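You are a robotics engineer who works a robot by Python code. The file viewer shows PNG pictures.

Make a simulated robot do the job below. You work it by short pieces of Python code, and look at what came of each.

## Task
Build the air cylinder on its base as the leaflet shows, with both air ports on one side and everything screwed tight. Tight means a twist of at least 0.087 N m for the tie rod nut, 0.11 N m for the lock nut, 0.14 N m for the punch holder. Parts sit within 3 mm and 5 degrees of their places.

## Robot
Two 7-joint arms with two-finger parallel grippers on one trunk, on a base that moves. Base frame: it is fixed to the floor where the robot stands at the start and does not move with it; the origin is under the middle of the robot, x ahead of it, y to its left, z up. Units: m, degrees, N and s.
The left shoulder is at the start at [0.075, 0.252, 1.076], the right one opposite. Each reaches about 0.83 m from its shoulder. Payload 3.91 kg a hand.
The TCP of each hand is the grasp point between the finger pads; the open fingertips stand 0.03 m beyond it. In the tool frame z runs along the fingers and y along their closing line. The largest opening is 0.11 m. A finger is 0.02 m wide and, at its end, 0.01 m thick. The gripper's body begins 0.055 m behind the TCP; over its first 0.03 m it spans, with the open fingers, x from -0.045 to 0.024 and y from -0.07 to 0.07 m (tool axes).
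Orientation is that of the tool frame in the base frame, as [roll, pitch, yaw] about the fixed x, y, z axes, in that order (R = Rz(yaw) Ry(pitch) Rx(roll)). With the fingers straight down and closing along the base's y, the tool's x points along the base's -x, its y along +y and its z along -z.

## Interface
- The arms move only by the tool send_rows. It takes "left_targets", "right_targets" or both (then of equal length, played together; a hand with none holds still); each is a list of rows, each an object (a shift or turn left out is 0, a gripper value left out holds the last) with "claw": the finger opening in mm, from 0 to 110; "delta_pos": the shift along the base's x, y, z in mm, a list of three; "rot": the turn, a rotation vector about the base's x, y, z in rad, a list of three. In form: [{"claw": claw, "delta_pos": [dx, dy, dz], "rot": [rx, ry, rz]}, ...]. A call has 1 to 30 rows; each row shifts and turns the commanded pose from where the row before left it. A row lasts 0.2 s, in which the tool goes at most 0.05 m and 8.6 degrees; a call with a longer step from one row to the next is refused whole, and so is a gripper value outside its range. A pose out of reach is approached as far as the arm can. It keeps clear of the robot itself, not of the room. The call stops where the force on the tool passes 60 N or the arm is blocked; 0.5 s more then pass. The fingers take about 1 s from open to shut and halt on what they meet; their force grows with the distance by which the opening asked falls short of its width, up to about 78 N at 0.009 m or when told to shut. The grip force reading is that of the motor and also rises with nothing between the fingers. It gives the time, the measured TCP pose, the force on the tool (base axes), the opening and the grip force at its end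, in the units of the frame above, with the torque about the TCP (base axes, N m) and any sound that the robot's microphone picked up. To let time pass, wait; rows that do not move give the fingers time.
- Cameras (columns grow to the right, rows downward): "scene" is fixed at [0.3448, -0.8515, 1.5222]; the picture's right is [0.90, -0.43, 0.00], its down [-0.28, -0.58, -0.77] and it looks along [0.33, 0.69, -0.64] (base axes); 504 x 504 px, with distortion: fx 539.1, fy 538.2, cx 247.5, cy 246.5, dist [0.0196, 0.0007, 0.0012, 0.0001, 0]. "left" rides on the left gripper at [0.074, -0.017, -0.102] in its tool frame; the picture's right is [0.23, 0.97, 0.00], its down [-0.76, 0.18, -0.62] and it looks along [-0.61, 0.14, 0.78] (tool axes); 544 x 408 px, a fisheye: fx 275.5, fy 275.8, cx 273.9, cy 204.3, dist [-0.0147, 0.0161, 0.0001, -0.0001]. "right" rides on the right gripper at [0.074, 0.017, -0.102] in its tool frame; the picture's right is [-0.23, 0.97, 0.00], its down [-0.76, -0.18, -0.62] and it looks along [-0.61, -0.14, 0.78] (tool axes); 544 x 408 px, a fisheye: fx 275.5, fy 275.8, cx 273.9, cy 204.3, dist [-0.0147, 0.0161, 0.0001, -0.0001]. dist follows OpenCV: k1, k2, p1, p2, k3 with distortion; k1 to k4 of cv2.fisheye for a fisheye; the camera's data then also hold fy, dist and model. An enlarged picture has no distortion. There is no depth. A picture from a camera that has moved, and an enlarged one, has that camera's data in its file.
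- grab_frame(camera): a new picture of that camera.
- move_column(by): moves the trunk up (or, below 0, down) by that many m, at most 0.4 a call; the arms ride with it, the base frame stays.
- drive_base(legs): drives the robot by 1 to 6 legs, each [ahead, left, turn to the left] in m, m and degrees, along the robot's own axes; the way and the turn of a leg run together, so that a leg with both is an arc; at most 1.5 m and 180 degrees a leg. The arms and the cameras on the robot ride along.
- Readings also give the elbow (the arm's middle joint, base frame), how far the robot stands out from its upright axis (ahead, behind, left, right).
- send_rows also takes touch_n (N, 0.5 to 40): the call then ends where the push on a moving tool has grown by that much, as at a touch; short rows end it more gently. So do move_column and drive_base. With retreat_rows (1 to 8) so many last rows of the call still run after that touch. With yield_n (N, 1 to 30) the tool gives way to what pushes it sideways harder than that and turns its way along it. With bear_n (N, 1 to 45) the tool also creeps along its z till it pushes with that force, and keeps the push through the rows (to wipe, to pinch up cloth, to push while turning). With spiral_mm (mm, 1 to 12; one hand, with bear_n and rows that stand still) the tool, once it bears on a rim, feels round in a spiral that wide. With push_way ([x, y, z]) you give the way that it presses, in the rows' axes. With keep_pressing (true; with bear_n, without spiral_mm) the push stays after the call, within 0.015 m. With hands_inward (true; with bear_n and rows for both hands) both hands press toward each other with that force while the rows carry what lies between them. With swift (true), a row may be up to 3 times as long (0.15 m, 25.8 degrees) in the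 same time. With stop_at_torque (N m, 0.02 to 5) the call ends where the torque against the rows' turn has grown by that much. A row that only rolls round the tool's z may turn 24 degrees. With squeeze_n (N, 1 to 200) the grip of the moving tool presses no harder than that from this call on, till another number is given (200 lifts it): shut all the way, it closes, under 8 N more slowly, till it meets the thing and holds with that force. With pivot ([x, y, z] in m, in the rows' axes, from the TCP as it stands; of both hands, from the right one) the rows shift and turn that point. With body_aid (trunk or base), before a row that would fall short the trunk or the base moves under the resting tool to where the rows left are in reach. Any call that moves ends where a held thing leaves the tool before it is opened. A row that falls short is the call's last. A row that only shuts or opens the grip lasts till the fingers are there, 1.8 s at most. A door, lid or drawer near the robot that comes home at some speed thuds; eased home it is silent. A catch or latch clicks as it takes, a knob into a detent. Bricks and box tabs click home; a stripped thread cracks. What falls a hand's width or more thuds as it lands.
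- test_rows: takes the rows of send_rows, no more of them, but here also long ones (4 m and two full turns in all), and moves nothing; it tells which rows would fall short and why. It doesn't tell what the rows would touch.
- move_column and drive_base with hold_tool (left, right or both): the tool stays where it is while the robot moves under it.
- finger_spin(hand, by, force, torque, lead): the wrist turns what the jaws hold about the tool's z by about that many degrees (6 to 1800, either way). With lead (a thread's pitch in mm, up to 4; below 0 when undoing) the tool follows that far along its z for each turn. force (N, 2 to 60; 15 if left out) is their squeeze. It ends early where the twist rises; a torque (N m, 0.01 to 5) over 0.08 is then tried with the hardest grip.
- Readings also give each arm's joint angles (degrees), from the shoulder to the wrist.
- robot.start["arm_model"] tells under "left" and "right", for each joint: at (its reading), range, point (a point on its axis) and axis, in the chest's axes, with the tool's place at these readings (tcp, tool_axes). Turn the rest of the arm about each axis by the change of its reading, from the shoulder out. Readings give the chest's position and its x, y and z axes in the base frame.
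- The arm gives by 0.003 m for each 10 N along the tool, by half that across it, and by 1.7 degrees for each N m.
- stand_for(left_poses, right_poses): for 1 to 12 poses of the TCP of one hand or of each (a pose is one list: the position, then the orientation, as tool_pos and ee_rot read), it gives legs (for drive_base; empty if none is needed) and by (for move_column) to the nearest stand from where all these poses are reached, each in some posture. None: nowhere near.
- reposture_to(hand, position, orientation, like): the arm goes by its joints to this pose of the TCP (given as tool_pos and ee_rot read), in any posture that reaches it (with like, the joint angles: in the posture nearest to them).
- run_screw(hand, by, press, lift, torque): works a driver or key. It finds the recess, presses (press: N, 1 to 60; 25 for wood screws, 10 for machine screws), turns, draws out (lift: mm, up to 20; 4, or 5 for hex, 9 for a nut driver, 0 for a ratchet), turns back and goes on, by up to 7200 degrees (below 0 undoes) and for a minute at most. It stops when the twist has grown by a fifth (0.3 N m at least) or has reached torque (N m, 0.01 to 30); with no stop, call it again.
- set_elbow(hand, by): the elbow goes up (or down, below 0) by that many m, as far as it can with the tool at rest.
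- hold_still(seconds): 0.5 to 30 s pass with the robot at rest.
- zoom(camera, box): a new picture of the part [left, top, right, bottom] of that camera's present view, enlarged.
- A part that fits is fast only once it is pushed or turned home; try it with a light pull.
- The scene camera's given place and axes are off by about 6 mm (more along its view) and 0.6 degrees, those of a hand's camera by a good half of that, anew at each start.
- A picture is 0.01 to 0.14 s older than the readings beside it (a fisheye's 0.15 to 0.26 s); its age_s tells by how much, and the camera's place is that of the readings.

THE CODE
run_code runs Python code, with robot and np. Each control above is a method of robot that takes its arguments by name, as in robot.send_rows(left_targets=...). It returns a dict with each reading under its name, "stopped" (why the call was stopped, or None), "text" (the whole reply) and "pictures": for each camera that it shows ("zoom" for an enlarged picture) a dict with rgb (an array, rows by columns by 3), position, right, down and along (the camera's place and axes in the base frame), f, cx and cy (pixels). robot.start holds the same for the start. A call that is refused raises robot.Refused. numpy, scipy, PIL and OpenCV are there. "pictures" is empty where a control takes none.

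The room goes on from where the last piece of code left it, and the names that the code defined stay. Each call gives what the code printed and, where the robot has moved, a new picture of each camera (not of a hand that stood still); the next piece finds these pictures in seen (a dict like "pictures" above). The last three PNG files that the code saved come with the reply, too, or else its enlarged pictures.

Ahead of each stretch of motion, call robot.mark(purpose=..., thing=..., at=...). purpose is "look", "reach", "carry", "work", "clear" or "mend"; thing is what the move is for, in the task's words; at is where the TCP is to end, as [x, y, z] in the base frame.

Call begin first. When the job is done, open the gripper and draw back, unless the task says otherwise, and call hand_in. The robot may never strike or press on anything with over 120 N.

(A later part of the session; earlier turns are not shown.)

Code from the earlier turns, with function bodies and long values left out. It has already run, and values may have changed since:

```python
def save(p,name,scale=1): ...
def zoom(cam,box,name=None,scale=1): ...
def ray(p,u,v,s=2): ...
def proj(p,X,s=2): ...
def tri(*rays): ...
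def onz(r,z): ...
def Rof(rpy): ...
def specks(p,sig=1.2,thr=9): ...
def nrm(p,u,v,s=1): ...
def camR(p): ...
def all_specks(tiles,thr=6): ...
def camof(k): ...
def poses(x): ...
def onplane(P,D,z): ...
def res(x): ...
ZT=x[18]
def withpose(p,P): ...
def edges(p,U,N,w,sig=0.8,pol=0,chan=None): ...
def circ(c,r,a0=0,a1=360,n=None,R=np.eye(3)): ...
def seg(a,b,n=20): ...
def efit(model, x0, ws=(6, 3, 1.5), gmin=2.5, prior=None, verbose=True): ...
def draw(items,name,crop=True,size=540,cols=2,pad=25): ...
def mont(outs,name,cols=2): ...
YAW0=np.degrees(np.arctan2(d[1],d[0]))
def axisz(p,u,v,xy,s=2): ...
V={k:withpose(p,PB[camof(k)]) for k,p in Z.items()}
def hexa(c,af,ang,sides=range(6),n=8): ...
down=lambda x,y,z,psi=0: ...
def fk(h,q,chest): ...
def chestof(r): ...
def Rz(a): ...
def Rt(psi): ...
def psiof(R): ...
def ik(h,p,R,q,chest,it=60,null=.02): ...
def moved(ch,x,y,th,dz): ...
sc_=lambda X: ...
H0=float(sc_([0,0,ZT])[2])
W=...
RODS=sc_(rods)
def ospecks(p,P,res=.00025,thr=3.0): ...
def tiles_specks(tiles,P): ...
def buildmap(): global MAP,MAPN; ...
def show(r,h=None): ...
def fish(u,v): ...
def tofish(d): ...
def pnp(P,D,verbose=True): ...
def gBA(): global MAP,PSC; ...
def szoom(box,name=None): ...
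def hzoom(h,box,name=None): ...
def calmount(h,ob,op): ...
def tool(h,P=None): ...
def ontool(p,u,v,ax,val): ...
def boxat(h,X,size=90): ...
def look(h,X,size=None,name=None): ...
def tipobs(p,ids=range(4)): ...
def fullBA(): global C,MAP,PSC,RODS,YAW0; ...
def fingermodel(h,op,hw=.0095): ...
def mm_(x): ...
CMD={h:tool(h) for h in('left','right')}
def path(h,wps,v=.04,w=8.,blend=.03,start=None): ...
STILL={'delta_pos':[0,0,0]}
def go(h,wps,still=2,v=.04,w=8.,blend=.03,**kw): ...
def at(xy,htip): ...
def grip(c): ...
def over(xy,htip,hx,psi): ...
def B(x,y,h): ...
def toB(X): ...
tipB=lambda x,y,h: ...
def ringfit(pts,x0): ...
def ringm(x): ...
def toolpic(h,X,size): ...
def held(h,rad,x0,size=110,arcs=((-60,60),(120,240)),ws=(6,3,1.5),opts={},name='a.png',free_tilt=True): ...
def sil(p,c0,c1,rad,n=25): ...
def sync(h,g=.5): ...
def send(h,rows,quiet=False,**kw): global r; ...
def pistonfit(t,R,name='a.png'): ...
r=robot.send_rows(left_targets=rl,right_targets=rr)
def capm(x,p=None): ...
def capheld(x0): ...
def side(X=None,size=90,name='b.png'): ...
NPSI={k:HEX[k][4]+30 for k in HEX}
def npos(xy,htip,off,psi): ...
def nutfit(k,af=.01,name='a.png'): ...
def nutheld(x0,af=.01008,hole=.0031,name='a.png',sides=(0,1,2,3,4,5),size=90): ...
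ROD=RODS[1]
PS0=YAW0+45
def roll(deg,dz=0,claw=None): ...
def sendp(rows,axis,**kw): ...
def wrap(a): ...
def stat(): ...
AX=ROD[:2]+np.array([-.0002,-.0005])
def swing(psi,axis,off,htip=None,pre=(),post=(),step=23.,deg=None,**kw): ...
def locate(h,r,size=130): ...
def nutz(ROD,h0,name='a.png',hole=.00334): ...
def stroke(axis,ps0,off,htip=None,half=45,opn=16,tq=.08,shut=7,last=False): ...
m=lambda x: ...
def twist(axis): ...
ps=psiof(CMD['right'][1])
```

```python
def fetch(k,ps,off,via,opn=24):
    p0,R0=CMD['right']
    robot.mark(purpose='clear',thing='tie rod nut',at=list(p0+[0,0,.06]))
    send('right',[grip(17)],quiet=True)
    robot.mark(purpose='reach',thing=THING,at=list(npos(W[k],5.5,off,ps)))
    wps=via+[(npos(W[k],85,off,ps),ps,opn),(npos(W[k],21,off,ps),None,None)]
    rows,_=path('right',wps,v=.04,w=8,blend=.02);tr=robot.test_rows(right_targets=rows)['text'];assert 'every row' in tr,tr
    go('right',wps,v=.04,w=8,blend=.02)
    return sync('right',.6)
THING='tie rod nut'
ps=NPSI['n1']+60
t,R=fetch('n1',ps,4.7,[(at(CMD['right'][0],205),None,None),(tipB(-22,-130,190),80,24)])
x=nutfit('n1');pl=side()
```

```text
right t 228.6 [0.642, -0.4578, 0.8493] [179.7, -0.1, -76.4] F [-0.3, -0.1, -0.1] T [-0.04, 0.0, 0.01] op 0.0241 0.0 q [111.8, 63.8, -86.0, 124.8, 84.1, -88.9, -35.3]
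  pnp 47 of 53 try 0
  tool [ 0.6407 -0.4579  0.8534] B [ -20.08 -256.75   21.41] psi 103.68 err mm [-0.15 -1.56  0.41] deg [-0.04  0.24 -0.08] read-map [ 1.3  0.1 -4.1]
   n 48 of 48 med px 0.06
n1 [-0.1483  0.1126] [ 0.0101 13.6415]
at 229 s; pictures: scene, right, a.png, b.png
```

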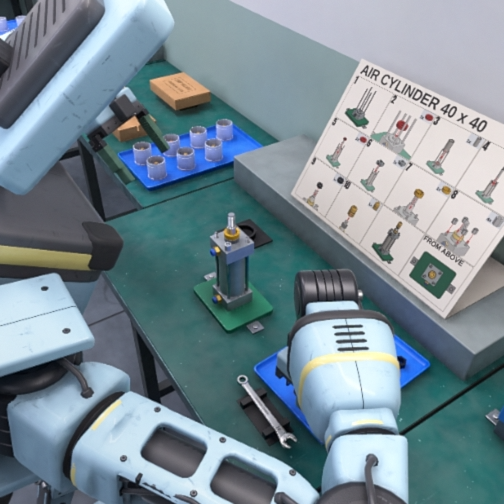

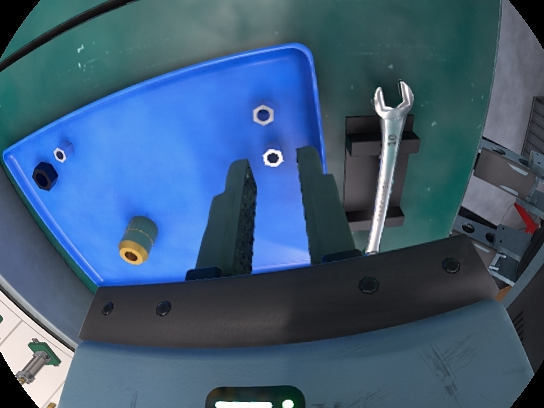

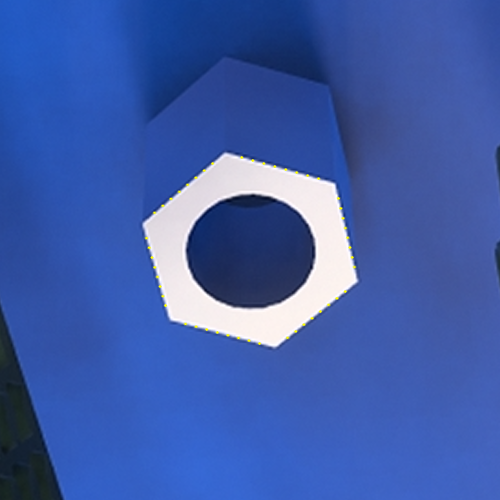

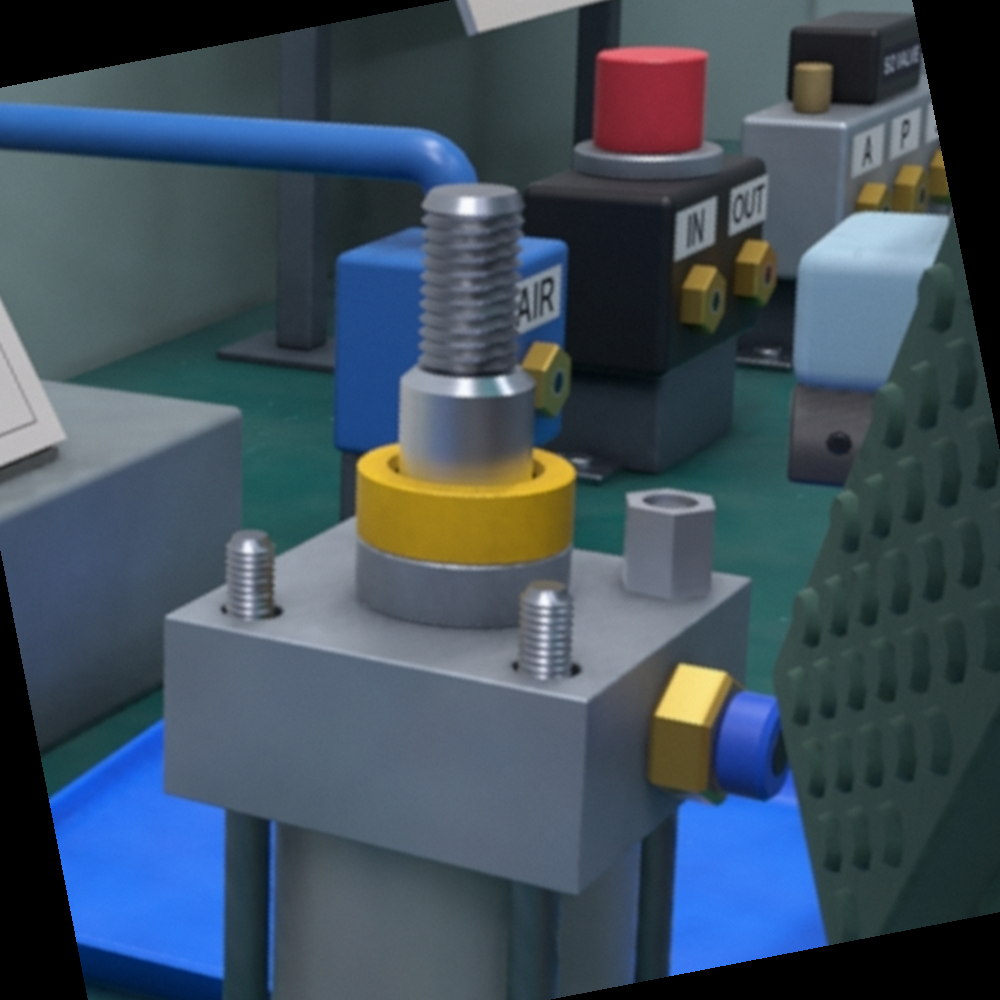

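```python
def take(k,ps,off,opn=17,htip=5.6):
    rows,end=path('right',[(npos(W[k],htip,off,ps),ps,opn)],v=.006)
    send('right',rows+[STILL,grip(0),STILL,STILL],squeeze_n=20);CMD['right']=end
    t,R=sync('right',.3);x0=R.T@(W[k]-t);print(x0*1000);x0[1]=0
    return nutheld(x0,sides=(0,3,4,5))
def bring(k,ps,hn,ROD,ps1,via):
    robot.mark(purpose='carry',thing='tie rod nut',at=list(over(ROD,155.5,hn,ps1)))
    go('right',[(at(CMD['right'][0],50),ps,None)],v=.018,still=0)
    h2=nutheld(hn,sides=(0,3,4,5));assert np.linalg.norm(h2[:3]-hn[:3])<.0005 and not r['stopped']
    wps=[(at(W[k]+[0,.01,0],110),ps,None)]+via+[(over(ROD,168,hn,ps1),ps1,None)]
    rows,_=path('right',wps,v=.028,blend=.03);tr=robot.test_rows(right_targets=rows)['text'];assert 'every row' in tr,tr
    go('right',wps,v=.028,blend=.03)
    t,R=sync('right');hn=nutheld(h2,sides=(0,3,4,5));e=t+R@(hn[:3]+[0,0,.011])-ROD;print('nut bottom-rod',e*1000);return hn,e
hn=take('n1',ps,4.7)
ROD=RODS[3];ps1=PS0+41
hn,e=bring('n1',ps,hn,ROD,ps1,[(tipB(30,-80,222),ps1,None),(over(ROD,222,hn,ps1)+[.006,0,0],None,None),(over(ROD,190,hn,ps1),None,None)])
pl=side()
```

```text
right t 231.0 [0.6418, -0.4558, 0.8339] [-180.0, -0.3, -76.4] F [-0.2, 1.1, 0.0] T [-0.01, 0.05, -0.02] op 0.0088 48.1 q [110.0, 63.3, -86.7, 124.6, 81.7, -87.4, -34.9]
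  pnp 45 of 53 try 0
  tool [ 0.6411 -0.4558  0.8375] B [ -19.42 -254.71    5.48] psi 103.63 err mm [ 0.39  0.44 -0.12] deg [-0.15 -0.2  -0.14] read-map [ 0.7 -0.  -3.6]
[ 4.9677  0.5303 20.4437]
   n 119 of 122 med px 0.07
  nut in tool [ 4.99  0.   20.44] ang 0.1 hole 3.33
right t 232.3 [0.643, -0.4548, 0.879] [-180.0, -0.3, -76.4] F [-0.3, 0.3, 1.0] T [0.01, 0.0, 0.01] op 0.0088 48.4 q [114.0, 63.5, -82.9, 125.3, 87.4, -92.5, -34.7]
   n 120 of 122 med px 0.08
  nut in tool [ 4.99 -0.01 20.44] ang 0.1 hole 3.33
right t 236.1 [0.6459, -0.1735, 0.9964] [-179.9, 0.1, -86.7] F [0.4, 0.4, -0.2] T [0.02, -0.01, 0.02] op 0.0088 47.9 q [134.1, 13.9, -85.6, 96.3, 102.8, -95.8, -2.5]
  pnp 115 of 144 try 0
  tool [ 0.6441 -0.1738  1.    ] B [ 19.69  24.56 167.98] psi 93.43 err mm [ 0.26  0.62 -0.02] deg [ 0.19 -0.28  0.07] read-map [ 1.8  0.3 -3.6]
   n 116 of 122 med px 0.09
  nut in tool [ 4.98  0.01 20.44] ang 0.1 hole 3.33
nut bottom-rod [0.4159 0.7283 6.143 ]
at 236 s; pictures: scene, right, a.png, b.png
```

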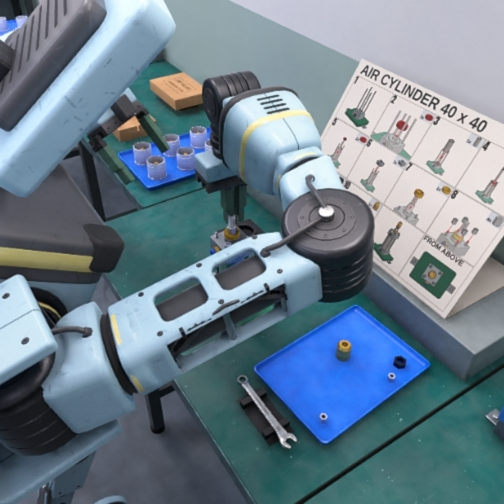

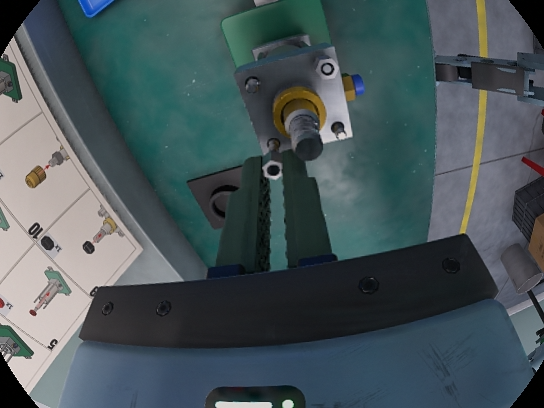

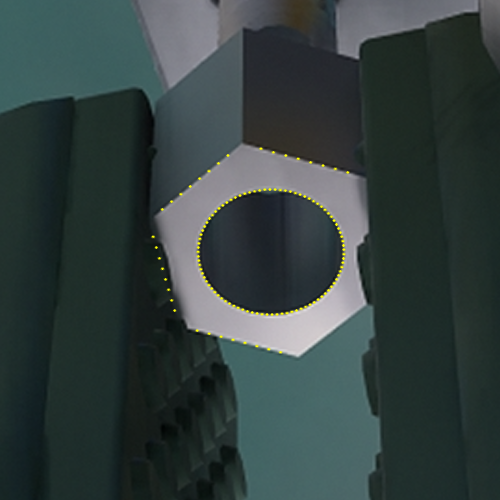

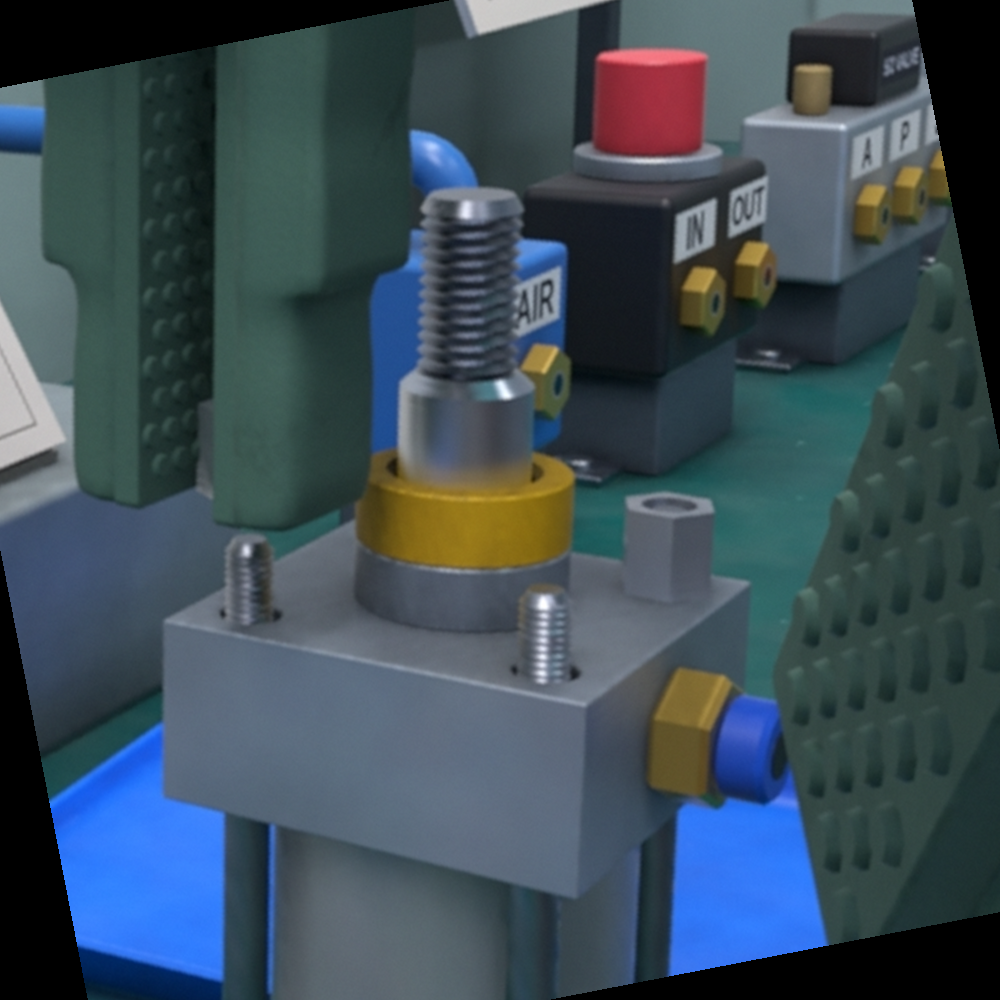

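```python
def seton(ROD,hn,ps1):
    go('right',[(over(ROD,165,hn,ps1),ps1,None),(over(ROD,153.5,hn,ps1),None,None)],v=.002,touch_n=3,still=1,blend=.001)
    t,R=sync('right',0 );h2=nutheld(hn,sides=(0,3,4,5));X=t+R@h2[:3];print('nut top h %.2f'%((X[2]-H0)*1000),(X-ROD)[:2]*1000);return (X[2]-H0)*1000
h=seton(ROD,hn,ps1)
```

```text
right t 238.5 [0.644, -0.1747, 0.9847] [180.0, -0.3, -86.6] F [1.5, 0.2, 0.8] T [-0.02, -0.02, -0.02] op 0.0088 48.1 q [133.0, 13.9, -86.2, 96.8, 101.8, -95.4, -2.2]
STOPPED: stopped in row 10 (right hand): the force on the tool changed by as much as was asked; the commanded pose now lies on the row's line, as far along as the tool got
  pnp 113 of 128 try 0
  tool [ 0.6437 -0.1742  0.9876] B [ 19.28  24.2  155.65] psi 93.44 err mm [-0.11  0.22  2.15] deg [-0.2  -0.1   0.08] read-map [ 0.3 -0.5 -2.9]
   n 113 of 122 med px 0.09
  nut in tool [ 5.06  0.02 20.44] ang 0.1 hole 3.33
nut top h 165.22 [-0.0688  0.0752]
at 239 s; pictures: scene, right, a.png
```

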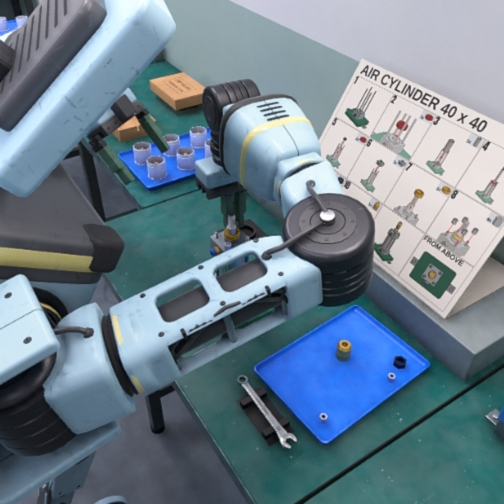

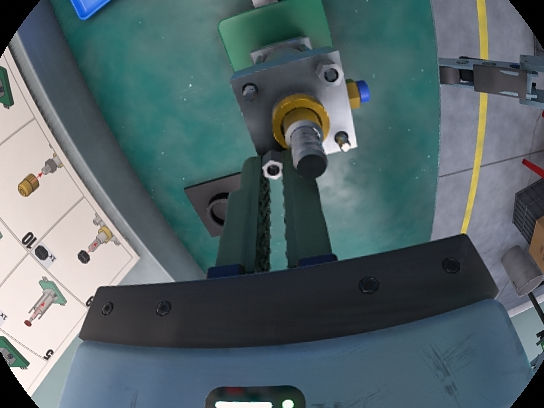

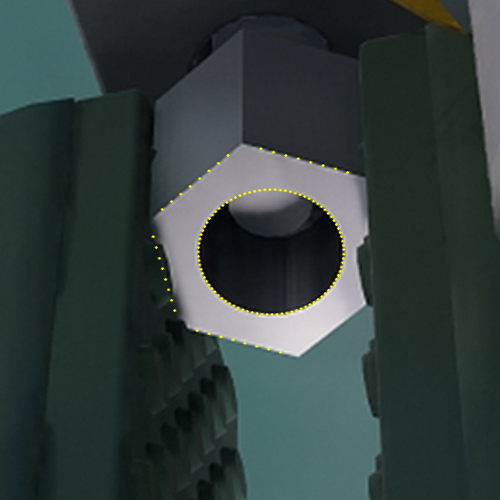

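```python
robot.mark(purpose='work',thing='tie rod nut',at=list(CMD['right'][0]-[0,0,.0025]))
sendp([{'delta_pos':[0,0,-.6]}]+[roll(-16.4,-.04)]*5,ROD,stop_at_torque=.1,quiet=True);stat()
AX=ROD[:2].copy()
for i in range(4):
    if r['stopped'] or not stroke(AX,PS0,5.5,154.8-.25*i,last=i==3): break
t,R=sync('right',0);nutz(ROD,163.9)
```

```text
t 240.2 psi 11.0 F [0.8, -1.2, 0.3] Tz 0.01 op 0.0088 48.2
   t 242.9 psi 97.3 F [0.6, -0.6, 0.3] Tz 0.05 op 0.0104 33.9
   t 244.3 psi 7.1 F [2.0, -0.8, 1.7] Tz 0.04 op 0.0104 34.3
   t 246.9 psi 97.1 F [-0.7, 0.4, 0.8] Tz 0.02 op 0.0092 34.8
   t 248.3 psi 7.3 F [1.2, -0.6, 0.8] Tz 0.03 op 0.0091 33.9
   t 250.9 psi 97.3 F [-0.6, 0.5, 0.2] Tz 0.02 op 0.0104 32.7
   t 252.3 psi 7.2 F [2.0, -2.4, 0.2] Tz 0.02 op 0.0104 33.3
   t 254.9 psi 97.4 F [-0.7, 0.2, -0.3] Tz -0.01 op 0.0091 36.5
   t 256.4 psi 7.0 F [2.3, -1.5, 0.2] Tz 0.01 op 0.0091 36.3
  pnp 188 of 203 try 1
  tool [ 0.6499 -0.1784  0.9868] B [ 24.86  19.29 154.8 ] psi 8.14 err mm [0.32 0.34 0.75] deg [-0.06 -0.17  0.78] read-map [ 2.  -0.4 -3.9]
  nut top h 163.82  off [0.15 0.13] flats at 38.2
at 256 s; pictures: scene, right, a.png
```

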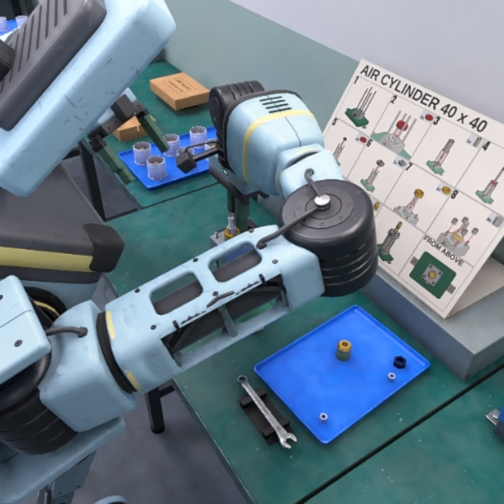

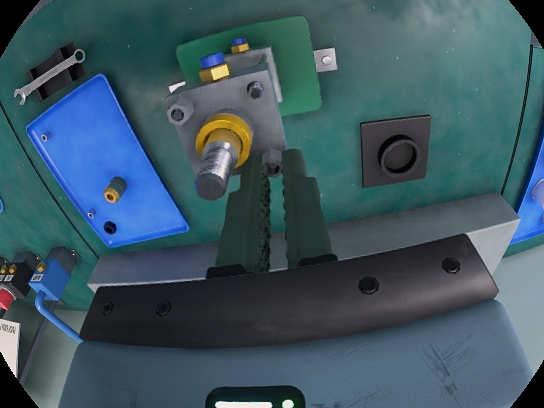

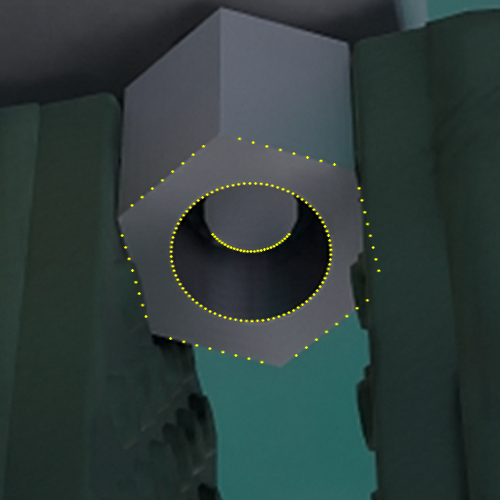

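```python
for i in range(10):
    if r['stopped'] or not stroke(AX,PS0,5.5,max(153.2,153.8-.25*i),last=i==9): break
t,R=sync('right',0);h,_=nutz(ROD,161.35)
```

```text
t 259.0 psi 97.4 F [-0.3, 0.0, 0.4] Tz 0.01 op 0.0106 33.1
   t 260.5 psi 7.3 F [-0.9, -1.5, -0.3] Tz 0.01 op 0.0106 34.1
   t 263.0 psi 97.1 F [0.8, 1.7, 1.4] Tz 0.0 op 0.0092 32.2
   t 264.3 psi 7.1 F [1.9, -1.2, 0.5] Tz 0.03 op 0.0091 32.0
   t 266.9 psi 97.4 F [-0.2, 0.0, -0.4] Tz 0.05 op 0.0104 32.6
   t 268.4 psi 7.2 F [0.3, -3.0, -0.2] Tz -0.01 op 0.0104 32.3
   t 270.9 psi 97.2 F [0.8, 0.8, 0.0] Tz -0.01 op 0.009 35.4
   t 272.4 psi 6.9 F [1.0, -0.9, -0.1] Tz 0.01 op 0.0091 33.9
   t 274.7 psi 97.5 F [-0.1, -0.6, 0.4] Tz -0.01 op 0.0104 33.1
   t 276.2 psi 7.1 F [-0.1, -1.4, 0.0] Tz 0.01 op 0.0104 33.3
   t 278.6 psi 97.7 F [0.1, 0.3, -0.4] Tz 0.0 op 0.0094 33.2
   t 280.0 psi 7.0 F [2.2, -2.2, -0.5] Tz 0.04 op 0.0091 31.5
   t 282.6 psi 97.2 F [0.1, 0.2, 0.1] Tz 0.01 op 0.0104 32.1
   t 284.0 psi 7.2 F [1.5, -1.0, 0.3] Tz -0.01 op 0.0104 31.5
   t 286.6 psi 97.3 F [-1.6, 0.2, 0.3] Tz -0.01 op 0.0089 35.7
   t 288.0 psi 7.0 F [2.9, -1.2, 1.0] Tz 0.04 op 0.0089 35.9
   t 290.6 psi 97.3 F [-2.4, -2.7, 0.8] Tz 0.0 op 0.0102 33.1
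   t 292.0 psi 7.2 F [-1.5, -2.5, -0.1] Tz 0.0 op 0.0102 33.1
   t 294.6 psi 97.6 F [-1.1, -0.6, -0.8] Tz -0.01 op 0.0096 34.3
   t 296.1 psi 7.1 F [0.6, -1.6, 0.0] Tz 0.04 op 0.0091 33.7
  pnp 175 of 187 try 1
  tool [ 0.6495 -0.1785  0.9859] B [ 24.48  19.22 153.89] psi 8.53 err mm [-0.05  0.22  0.69] deg [ 0.14 -0.07  1.18] read-map [ 2.3 -0.7 -3.7]
  nut top h 161.36  off [0.13 0.12] flats at 38.5
at 296 s; pictures: scene, a.png
```

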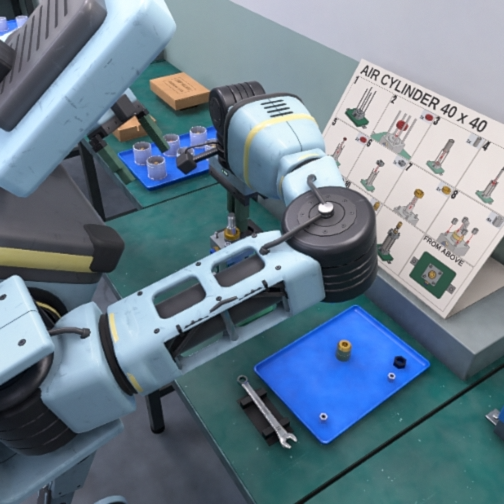

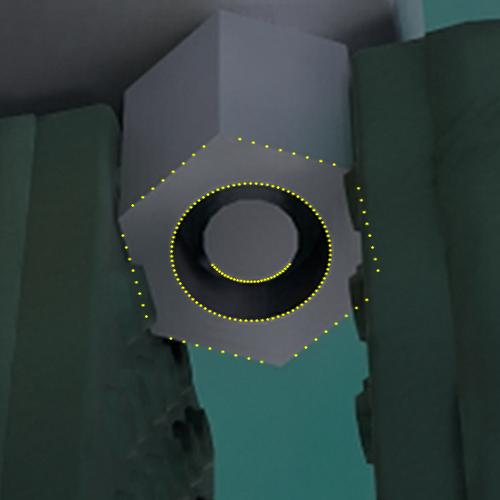

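```python
def finish(AX,ROD,ps0,off):
    swing(ps0+45,AX,off,153.0,pre=[grip(16)],post=[grip(5)],quiet=True);stat()
    assert not r['stopped']
    sendp([roll(-3)]*3+[roll(-1.5)]*27,AX,stop_at_torque=.19,quiet=True);stat()
    t,R=sync('right',0);nutz(ROD,161.0)
if stroke(AX,PS0,5.5,153.2): finish(AX,ROD,PS0,5.5)
```

```text
t 298.7 psi 97.3 F [-0.5, 0.3, -0.5] Tz 0.0 op 0.0103 31.8
right t 300.5 [0.6509, -0.1788, 0.9819] [-179.9, -0.1, -162.2] F [0.4, -0.4, -0.2] T [0.04, -0.03, 0.06] op 0.0093 22.6 q [135.7, 14.7, -89.9, 96.4, 104.1, -92.3, 71.7]
STOPPED: stopped in row 5 (right hand): the torque grew by the amount asked; the commanded pose is now the measured one
   t 300.5 psi 17.8 F [0.4, -0.4, -0.2] Tz 0.06 op 0.0093 22.6
at 300 s; pictures: scene, right
```

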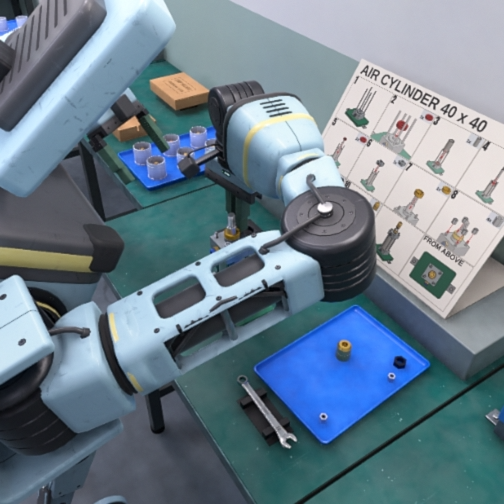

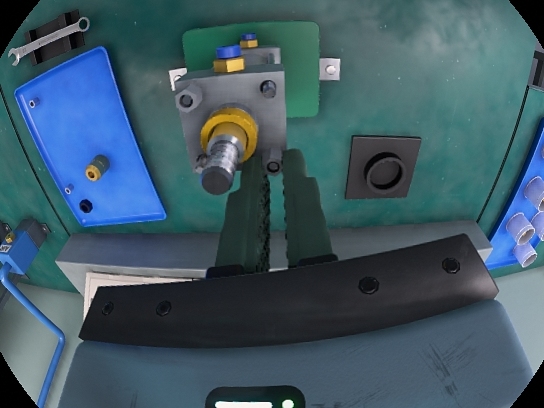

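```python
t,R=sync('right',0);h,fl=nutz(ROD,161.2);pl=side()
```

```text
pnp 181 of 198 try 0
  tool [ 0.6493 -0.1775  0.986 ] B [ 24.43  20.19 154.02] psi 17.57 err mm [-0.22  1.17  0.82] deg [-0.06 -0.2  10.21] read-map [ 1.6 -1.3 -4.1]
  nut top h 161.21  off [0.16 0.18] flats at 47.6
at 300 s; pictures: a.png, b.png
```

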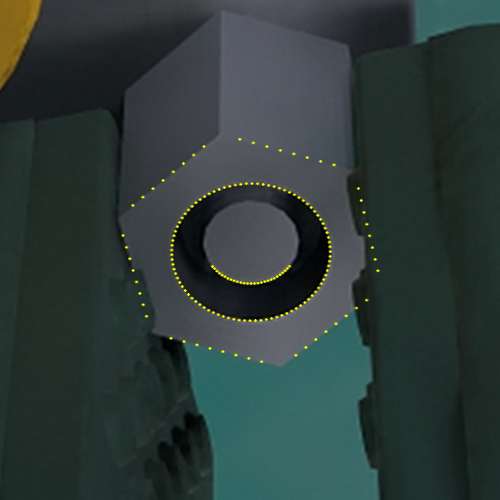

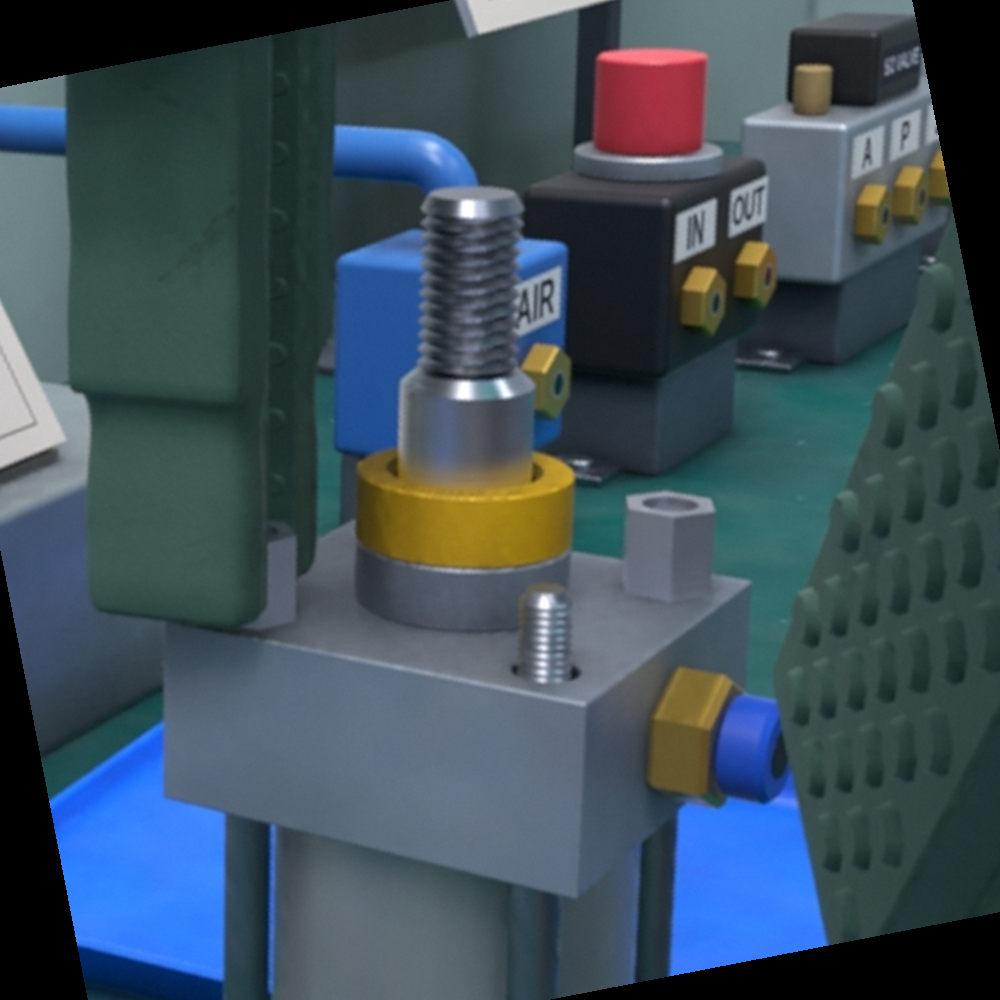

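```python
def finish(AX,ROD,ps0,off,fl,tq=.19):
    ps=ps0+45-((ps0+45-(fl+30))%60)
    if abs(wrap(ps-psiof(CMD['right'][1])))>25:
        swing(ps,AX,off,153.0,pre=[grip(16)],post=[grip(5)],quiet=True);stat()
    else: send('right',[grip(4)],quiet=True);stat()
    assert not r['stopped']
    n=min(30,int((psiof(CMD['right'][1])%360-(ps0-45))/1.5))
    sendp([roll(-1.5)]*n,AX,stop_at_torque=tq,quiet=True);stat()
    t,R=sync('right',0);return nutz(ROD,161.1)
h,fl=finish(AX,ROD,PS0,5.5,fl)
```

```text
t 302.6 psi 77.8 F [-0.8, -0.1, -0.5] Tz 0.04 op 0.0093 32.8
   t 308.9 psi 32.8 F [-0.1, -0.2, 0.5] Tz 0.1 op 0.0093 33.1
  pnp 144 of 161 try 1
  tool [ 0.6483 -0.1764  0.9845] B [ 23.57  21.47 152.52] psi 33.82 err mm [-0.42  0.07 -0.48] deg [ 0.06 -0.04  1.27] read-map [ 1.  -0.6 -2.5]
  nut top h 161.10  off [0.15 0.2 ] flats at 5.7
at 309 s; pictures: scene, right, a.png
```

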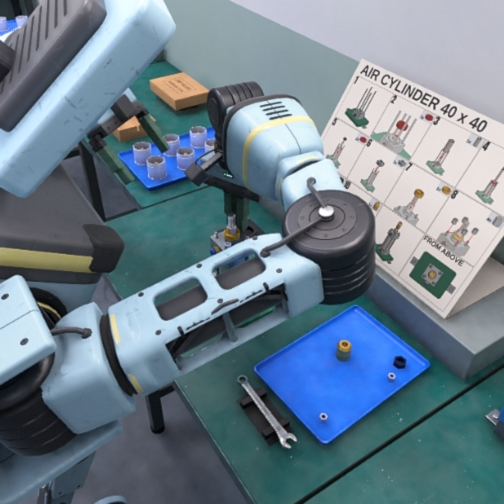

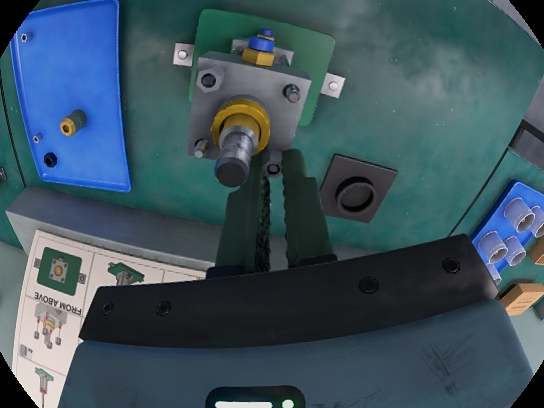

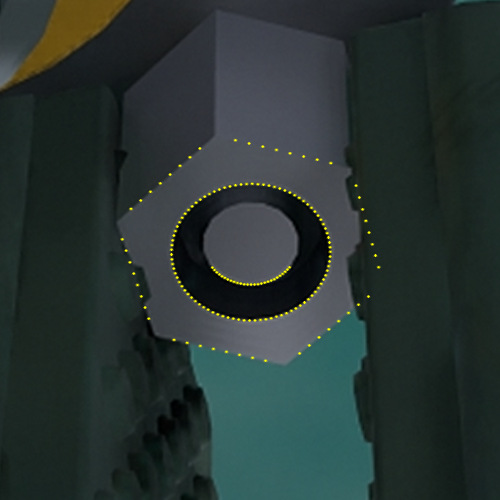

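```python
def finish(AX,ROD,ps0,off,fl,tq=.2):
    ps=ps0+45-((ps0+45-(fl+30))%60)
    swing(ps,AX,off,153.0,pre=[grip(16)],post=[grip(3)],quiet=True,squeeze_n=55);stat()
    assert not r['stopped']
    n=min(30,int((psiof(CMD['right'][1])%360-(ps0-45))/1.5))
    sendp([roll(-1.5)]*n,AX,stop_at_torque=tq,quiet=True);stat()
    t,R=sync('right',0);return nutz(ROD,161.1)
h,fl=finish(AX,ROD,PS0,5.5,fl-1,tq=.22)
```

```text
t 311.3 psi 94.6 F [-0.3, 0.7, 1.0] Tz 0.03 op 0.0088 50.6
right t 319.8 [0.6483, -0.1742, 0.9817] [179.9, 0.0, -119.0] F [0.5, 0.7, 0.5] T [-0.06, -0.03, 0.1] op 0.0089 49.9 q [133.0, 14.2, -86.9, 96.6, 101.8, -94.6, 29.6]
STOPPED: stopped in row 25 (right hand): the torque grew by the amount asked; the commanded pose is now the measured one
   t 319.8 psi 61.0 F [0.5, 0.7, 0.5] Tz 0.1 op 0.0089 49.9
  pnp 97 of 108 try 0
  tool [ 0.6466 -0.1749  0.9849] B [ 22.05  23.17 152.93] psi 60.82 err mm [-1.07  0.33 -0.07] deg [ 0.11  0.04 11.16] read-map [ 1.7  0.7 -3.2]
  nut top h 161.10  off [-0.57  0.29] flats at 28.3
at 320 s; pictures: scene, right, a.png
```

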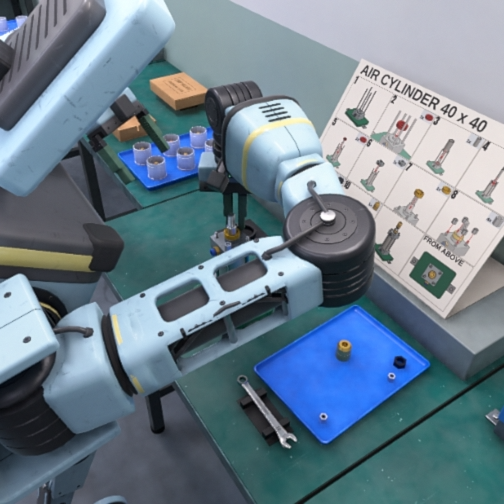

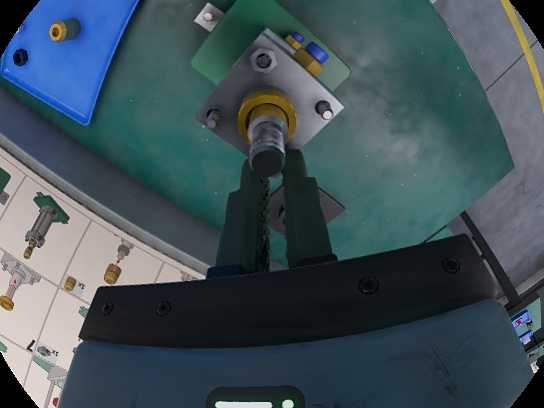

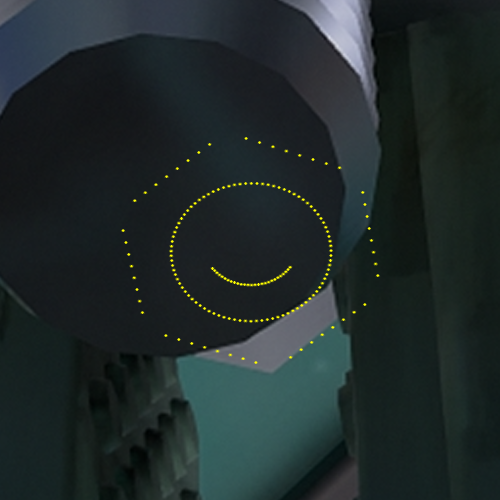

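```python
for u,v in((130,345),(400,238),(95,385),(200,520)): print(sc_(onz(ray(V['rt'],u,v),ZT+.008)))
ps=NPSI['n2']+60
t,R=fetch('n2',ps,4.7,[(at(CMD['right'][0],222),None,None),(tipB(38,-60,222),70,24),(tipB(0,-190,170),80,None)],opn=22)
x=nutfit('n2');pl=side()
```

```text
[ 0.6269 -0.5049  0.81  ]
[ 0.6124 -0.4439  0.81  ]
[ 0.6356 -0.5156  0.81  ]
[ 0.6767 -0.5082  0.81  ]
right t 323.7 [0.6492, -0.4802, 0.8499] [179.9, 0.0, -89.7] F [-0.6, 0.1, -0.3] T [-0.03, 0.03, 0.01] op 0.0211 0.1 q [113.6, 67.1, -87.9, 123.6, 84.8, -87.5, -26.4]
  pnp 43 of 47 try 0
  tool [ 0.6475 -0.4805  0.853 ] B [ -16.21 -280.01   21.07] psi 90.31 err mm [0.38 0.81 0.07] deg [ 0.09  0.02 -0.3 ] read-map [ 1.7  0.3 -3.1]
   n 48 of 48 med px 0.06
n2 [-0.0347  0.089 ] [0.0101 0.5105]
at 324 s; pictures: scene, right, a.png, b.png
```

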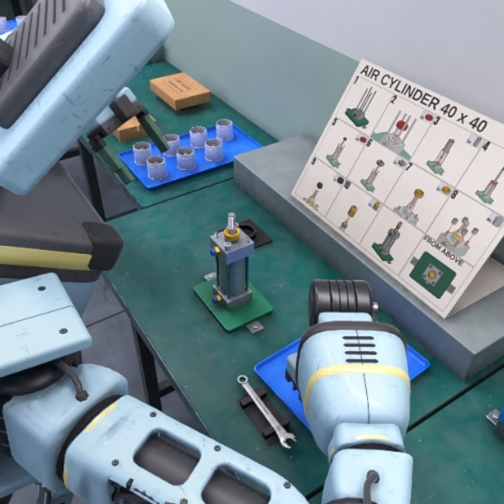

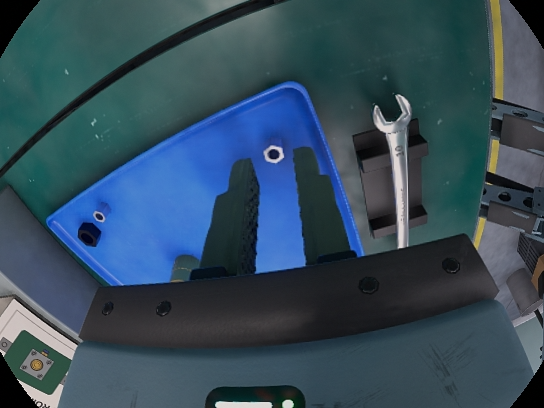

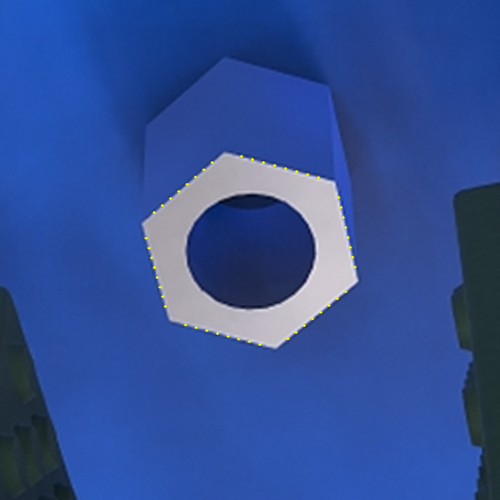

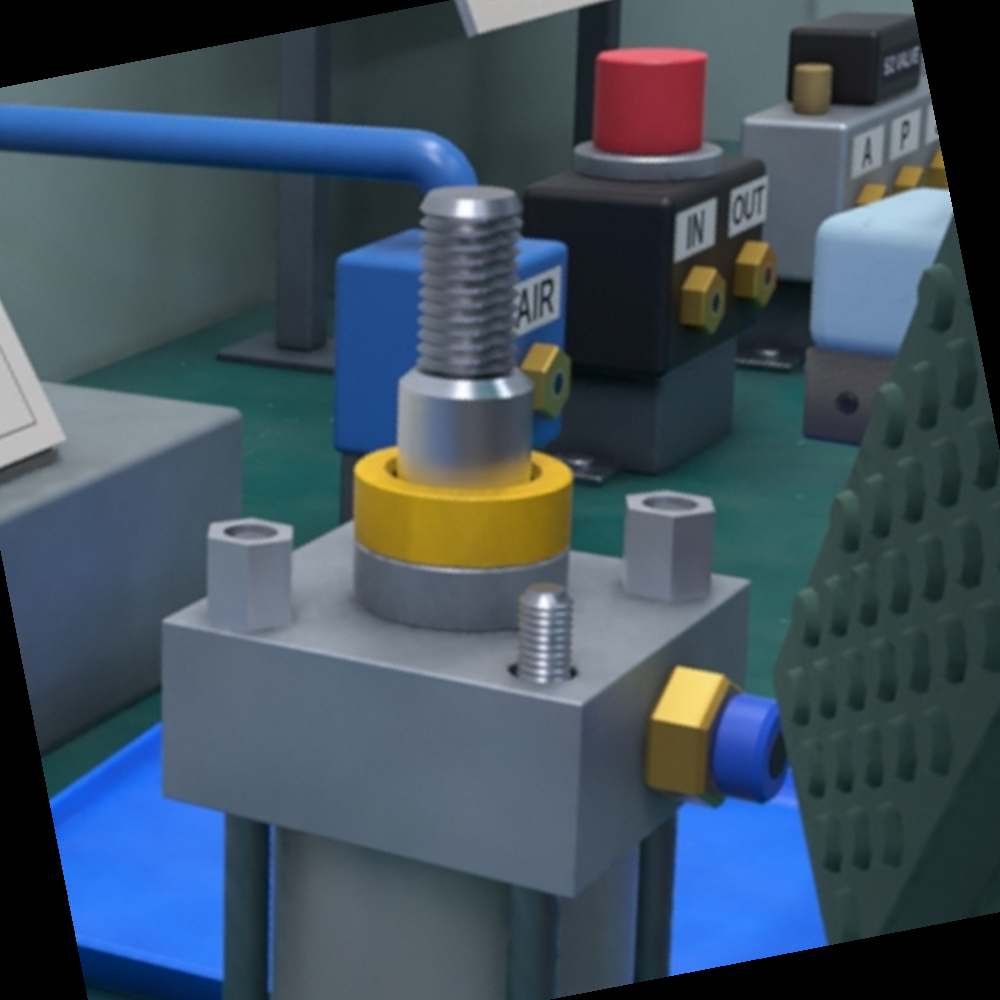

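```python
hn=take('n2',ps,4.7,opn=16)
ROD=RODS[0];PS0=YAW0+135;ps1=PS0+41
hn,e=bring('n2',ps,hn,ROD,ps1,[(tipB(-45,-90,222),150,None),(over(ROD,222,hn,ps1)+[-.008,0,0],ps1-8,None),(over(ROD,190,hn,ps1),ps1,None)])
pl=side()
```

```text
right t 325.7 [0.6479, -0.4814, 0.8341] [179.9, 0.0, -89.2] F [-0.4, 0.8, -0.1] T [0.0, 0.02, 0.02] op 0.0097 11.8 q [111.7, 67.0, -88.6, 123.2, 82.9, -85.8, -27.1]
  pnp 45 of 46 try 0
  tool [ 0.6473 -0.4815  0.8375] B [ -16.53 -280.97    5.53] psi 90.82 err mm [ 0.21 -0.27 -0.07] deg [0.12 0.   0.2 ] read-map [ 0.6  0.1 -3.4]
[ 4.4721  0.2269 20.4521]
   n 123 of 122 med px 0.09
  nut in tool [ 4.38 -0.01 20.46] ang 0.2 hole 3.33
right t 326.8 [0.6484, -0.4817, 0.8798] [179.9, 0.0, -89.2] F [0.6, 0.8, -0.9] T [0.04, 0.03, -0.01] op 0.0097 12.9 q [118.2, 67.5, -87.3, 124.0, 88.9, -90.5, -27.0]
   n 123 of 122 med px 0.08
  nut in tool [ 4.38 -0.02 20.47] ang 0.2 hole 3.33
right t 330.7 [0.6026, -0.1838, 0.9968] [179.8, -0.2, 3.4] F [-0.1, 0.0, 0.2] T [-0.02, 0.05, 0.03] op 0.0097 12.1 q [133.2, 15.6, -83.1, 105.6, 103.6, -96.7, -84.5]
  pnp 156 of 182 try 0
  tool [ 0.6022 -0.1841  0.9998] B [-23.19  19.67 167.86] psi -176.54 err mm [ 0.14  0.4  -0.14] deg [-0.13  0.07  0.1 ] read-map [ 0.4  0.3 -3. ]
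   n 113 of 122 med px 0.17
  nut in tool [ 4.35 -0.   20.47] ang 0.2 hole 3.34
nut bottom-rod [0.0684 0.323  5.9998]
at 331 s; pictures: scene, right, a.png, b.png
```

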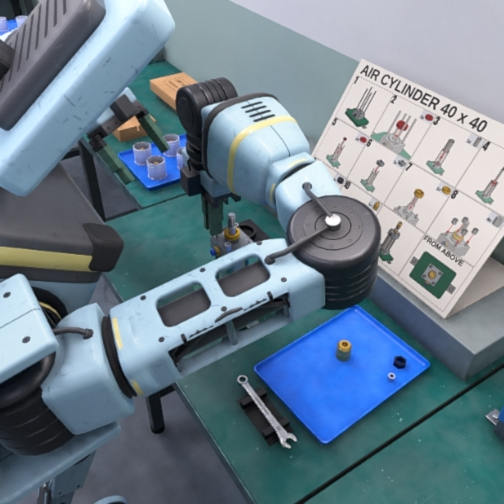

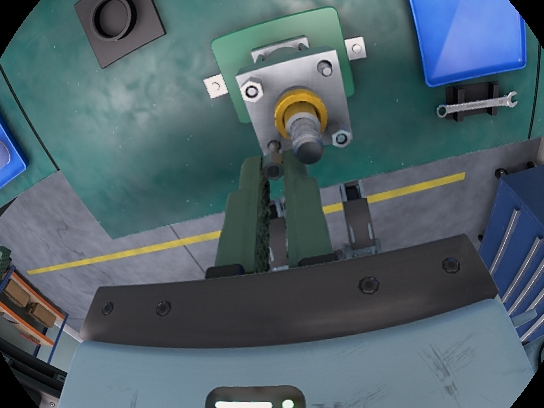

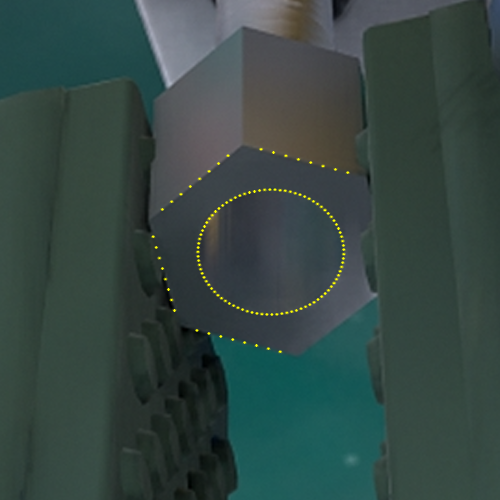

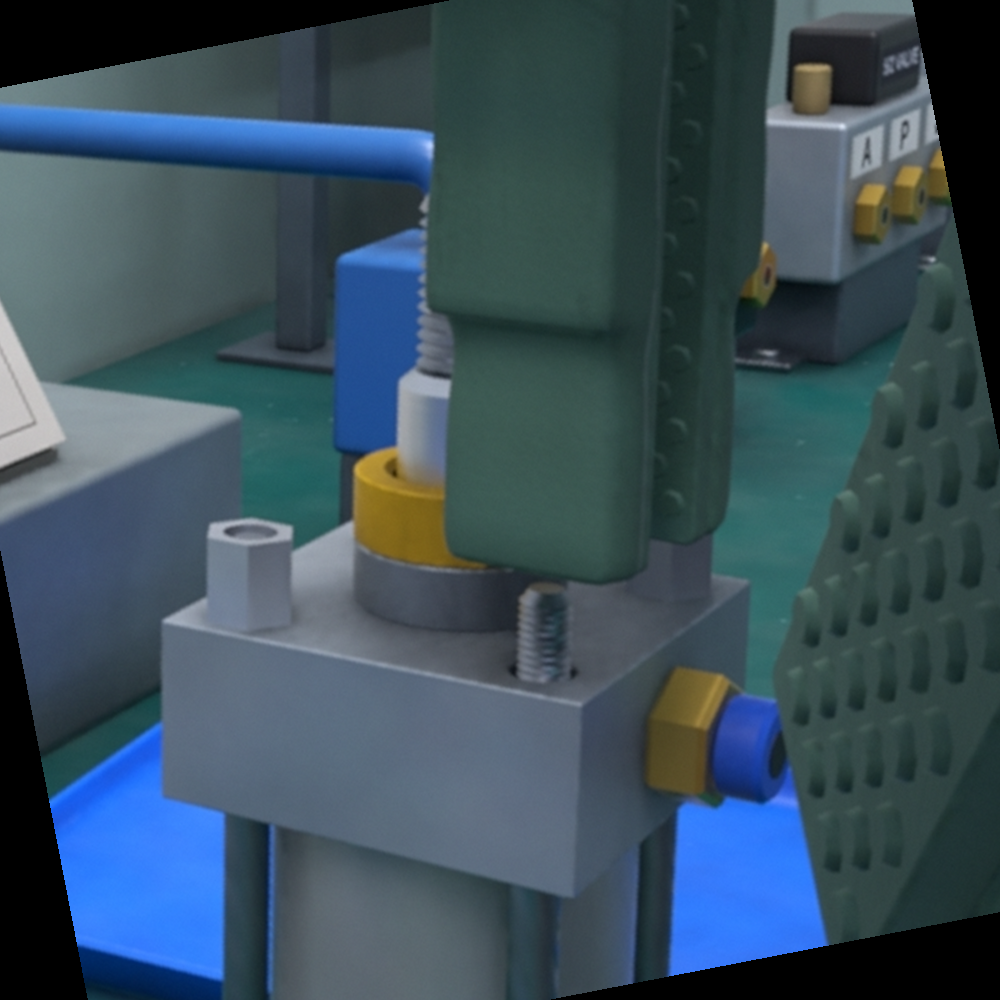

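```python
h=seton(ROD,hn,ps1);assert 164.7<h<165.6
robot.mark(purpose='work',thing='tie rod nut',at=list(CMD['right'][0]-[0,0,.0025]))
sendp([{'delta_pos':[0,0,-.6]}]+[roll(-16.4,-.04)]*5,ROD,stop_at_torque=.1,quiet=True);stat()
AX=ROD[:2].copy()
for i in range(4):
    if r['stopped'] or not stroke(AX,PS0,5.5,154.8-.25*i,last=i==3): break
t,R=sync('right',0);nutz(ROD,163.9)
```

```text
right t 332.4 [0.6039, -0.1844, 0.9916] [179.8, -0.2, 3.3] F [-0.3, 0.0, 1.5] T [0.01, 0.0, -0.02] op 0.0097 12.4 q [132.7, 15.7, -83.5, 105.9, 102.9, -96.3, -84.4]
STOPPED: stopped in row 6 (right hand): the force on the tool changed by as much as was asked; the commanded pose now lies on the row's line, as far along as the tool got
  pnp 147 of 173 try 0
  tool [ 0.603  -0.1845  0.9932] B [-22.42  19.2  161.27] psi -176.68 err mm [0.93 0.02 7.77] deg [-0.09  0.11 -0.04] read-map [ 0.9  0.1 -1.6]
   n 122 of 122 med px 0.15
  nut in tool [ 4.34 -0.02 20.49] ang 0.3 hole 3.34
nut top h 170.77 [0.8744 0.0026]
Traceback (most recent call last):
  File "code94", line 2, in <module>
    h=seton(ROD,hn,ps1);assert 164.7<h<165.6
                               ^^^^^^^^^^^^^
AssertionError
at 332 s; pictures: scene, right, a.png
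```

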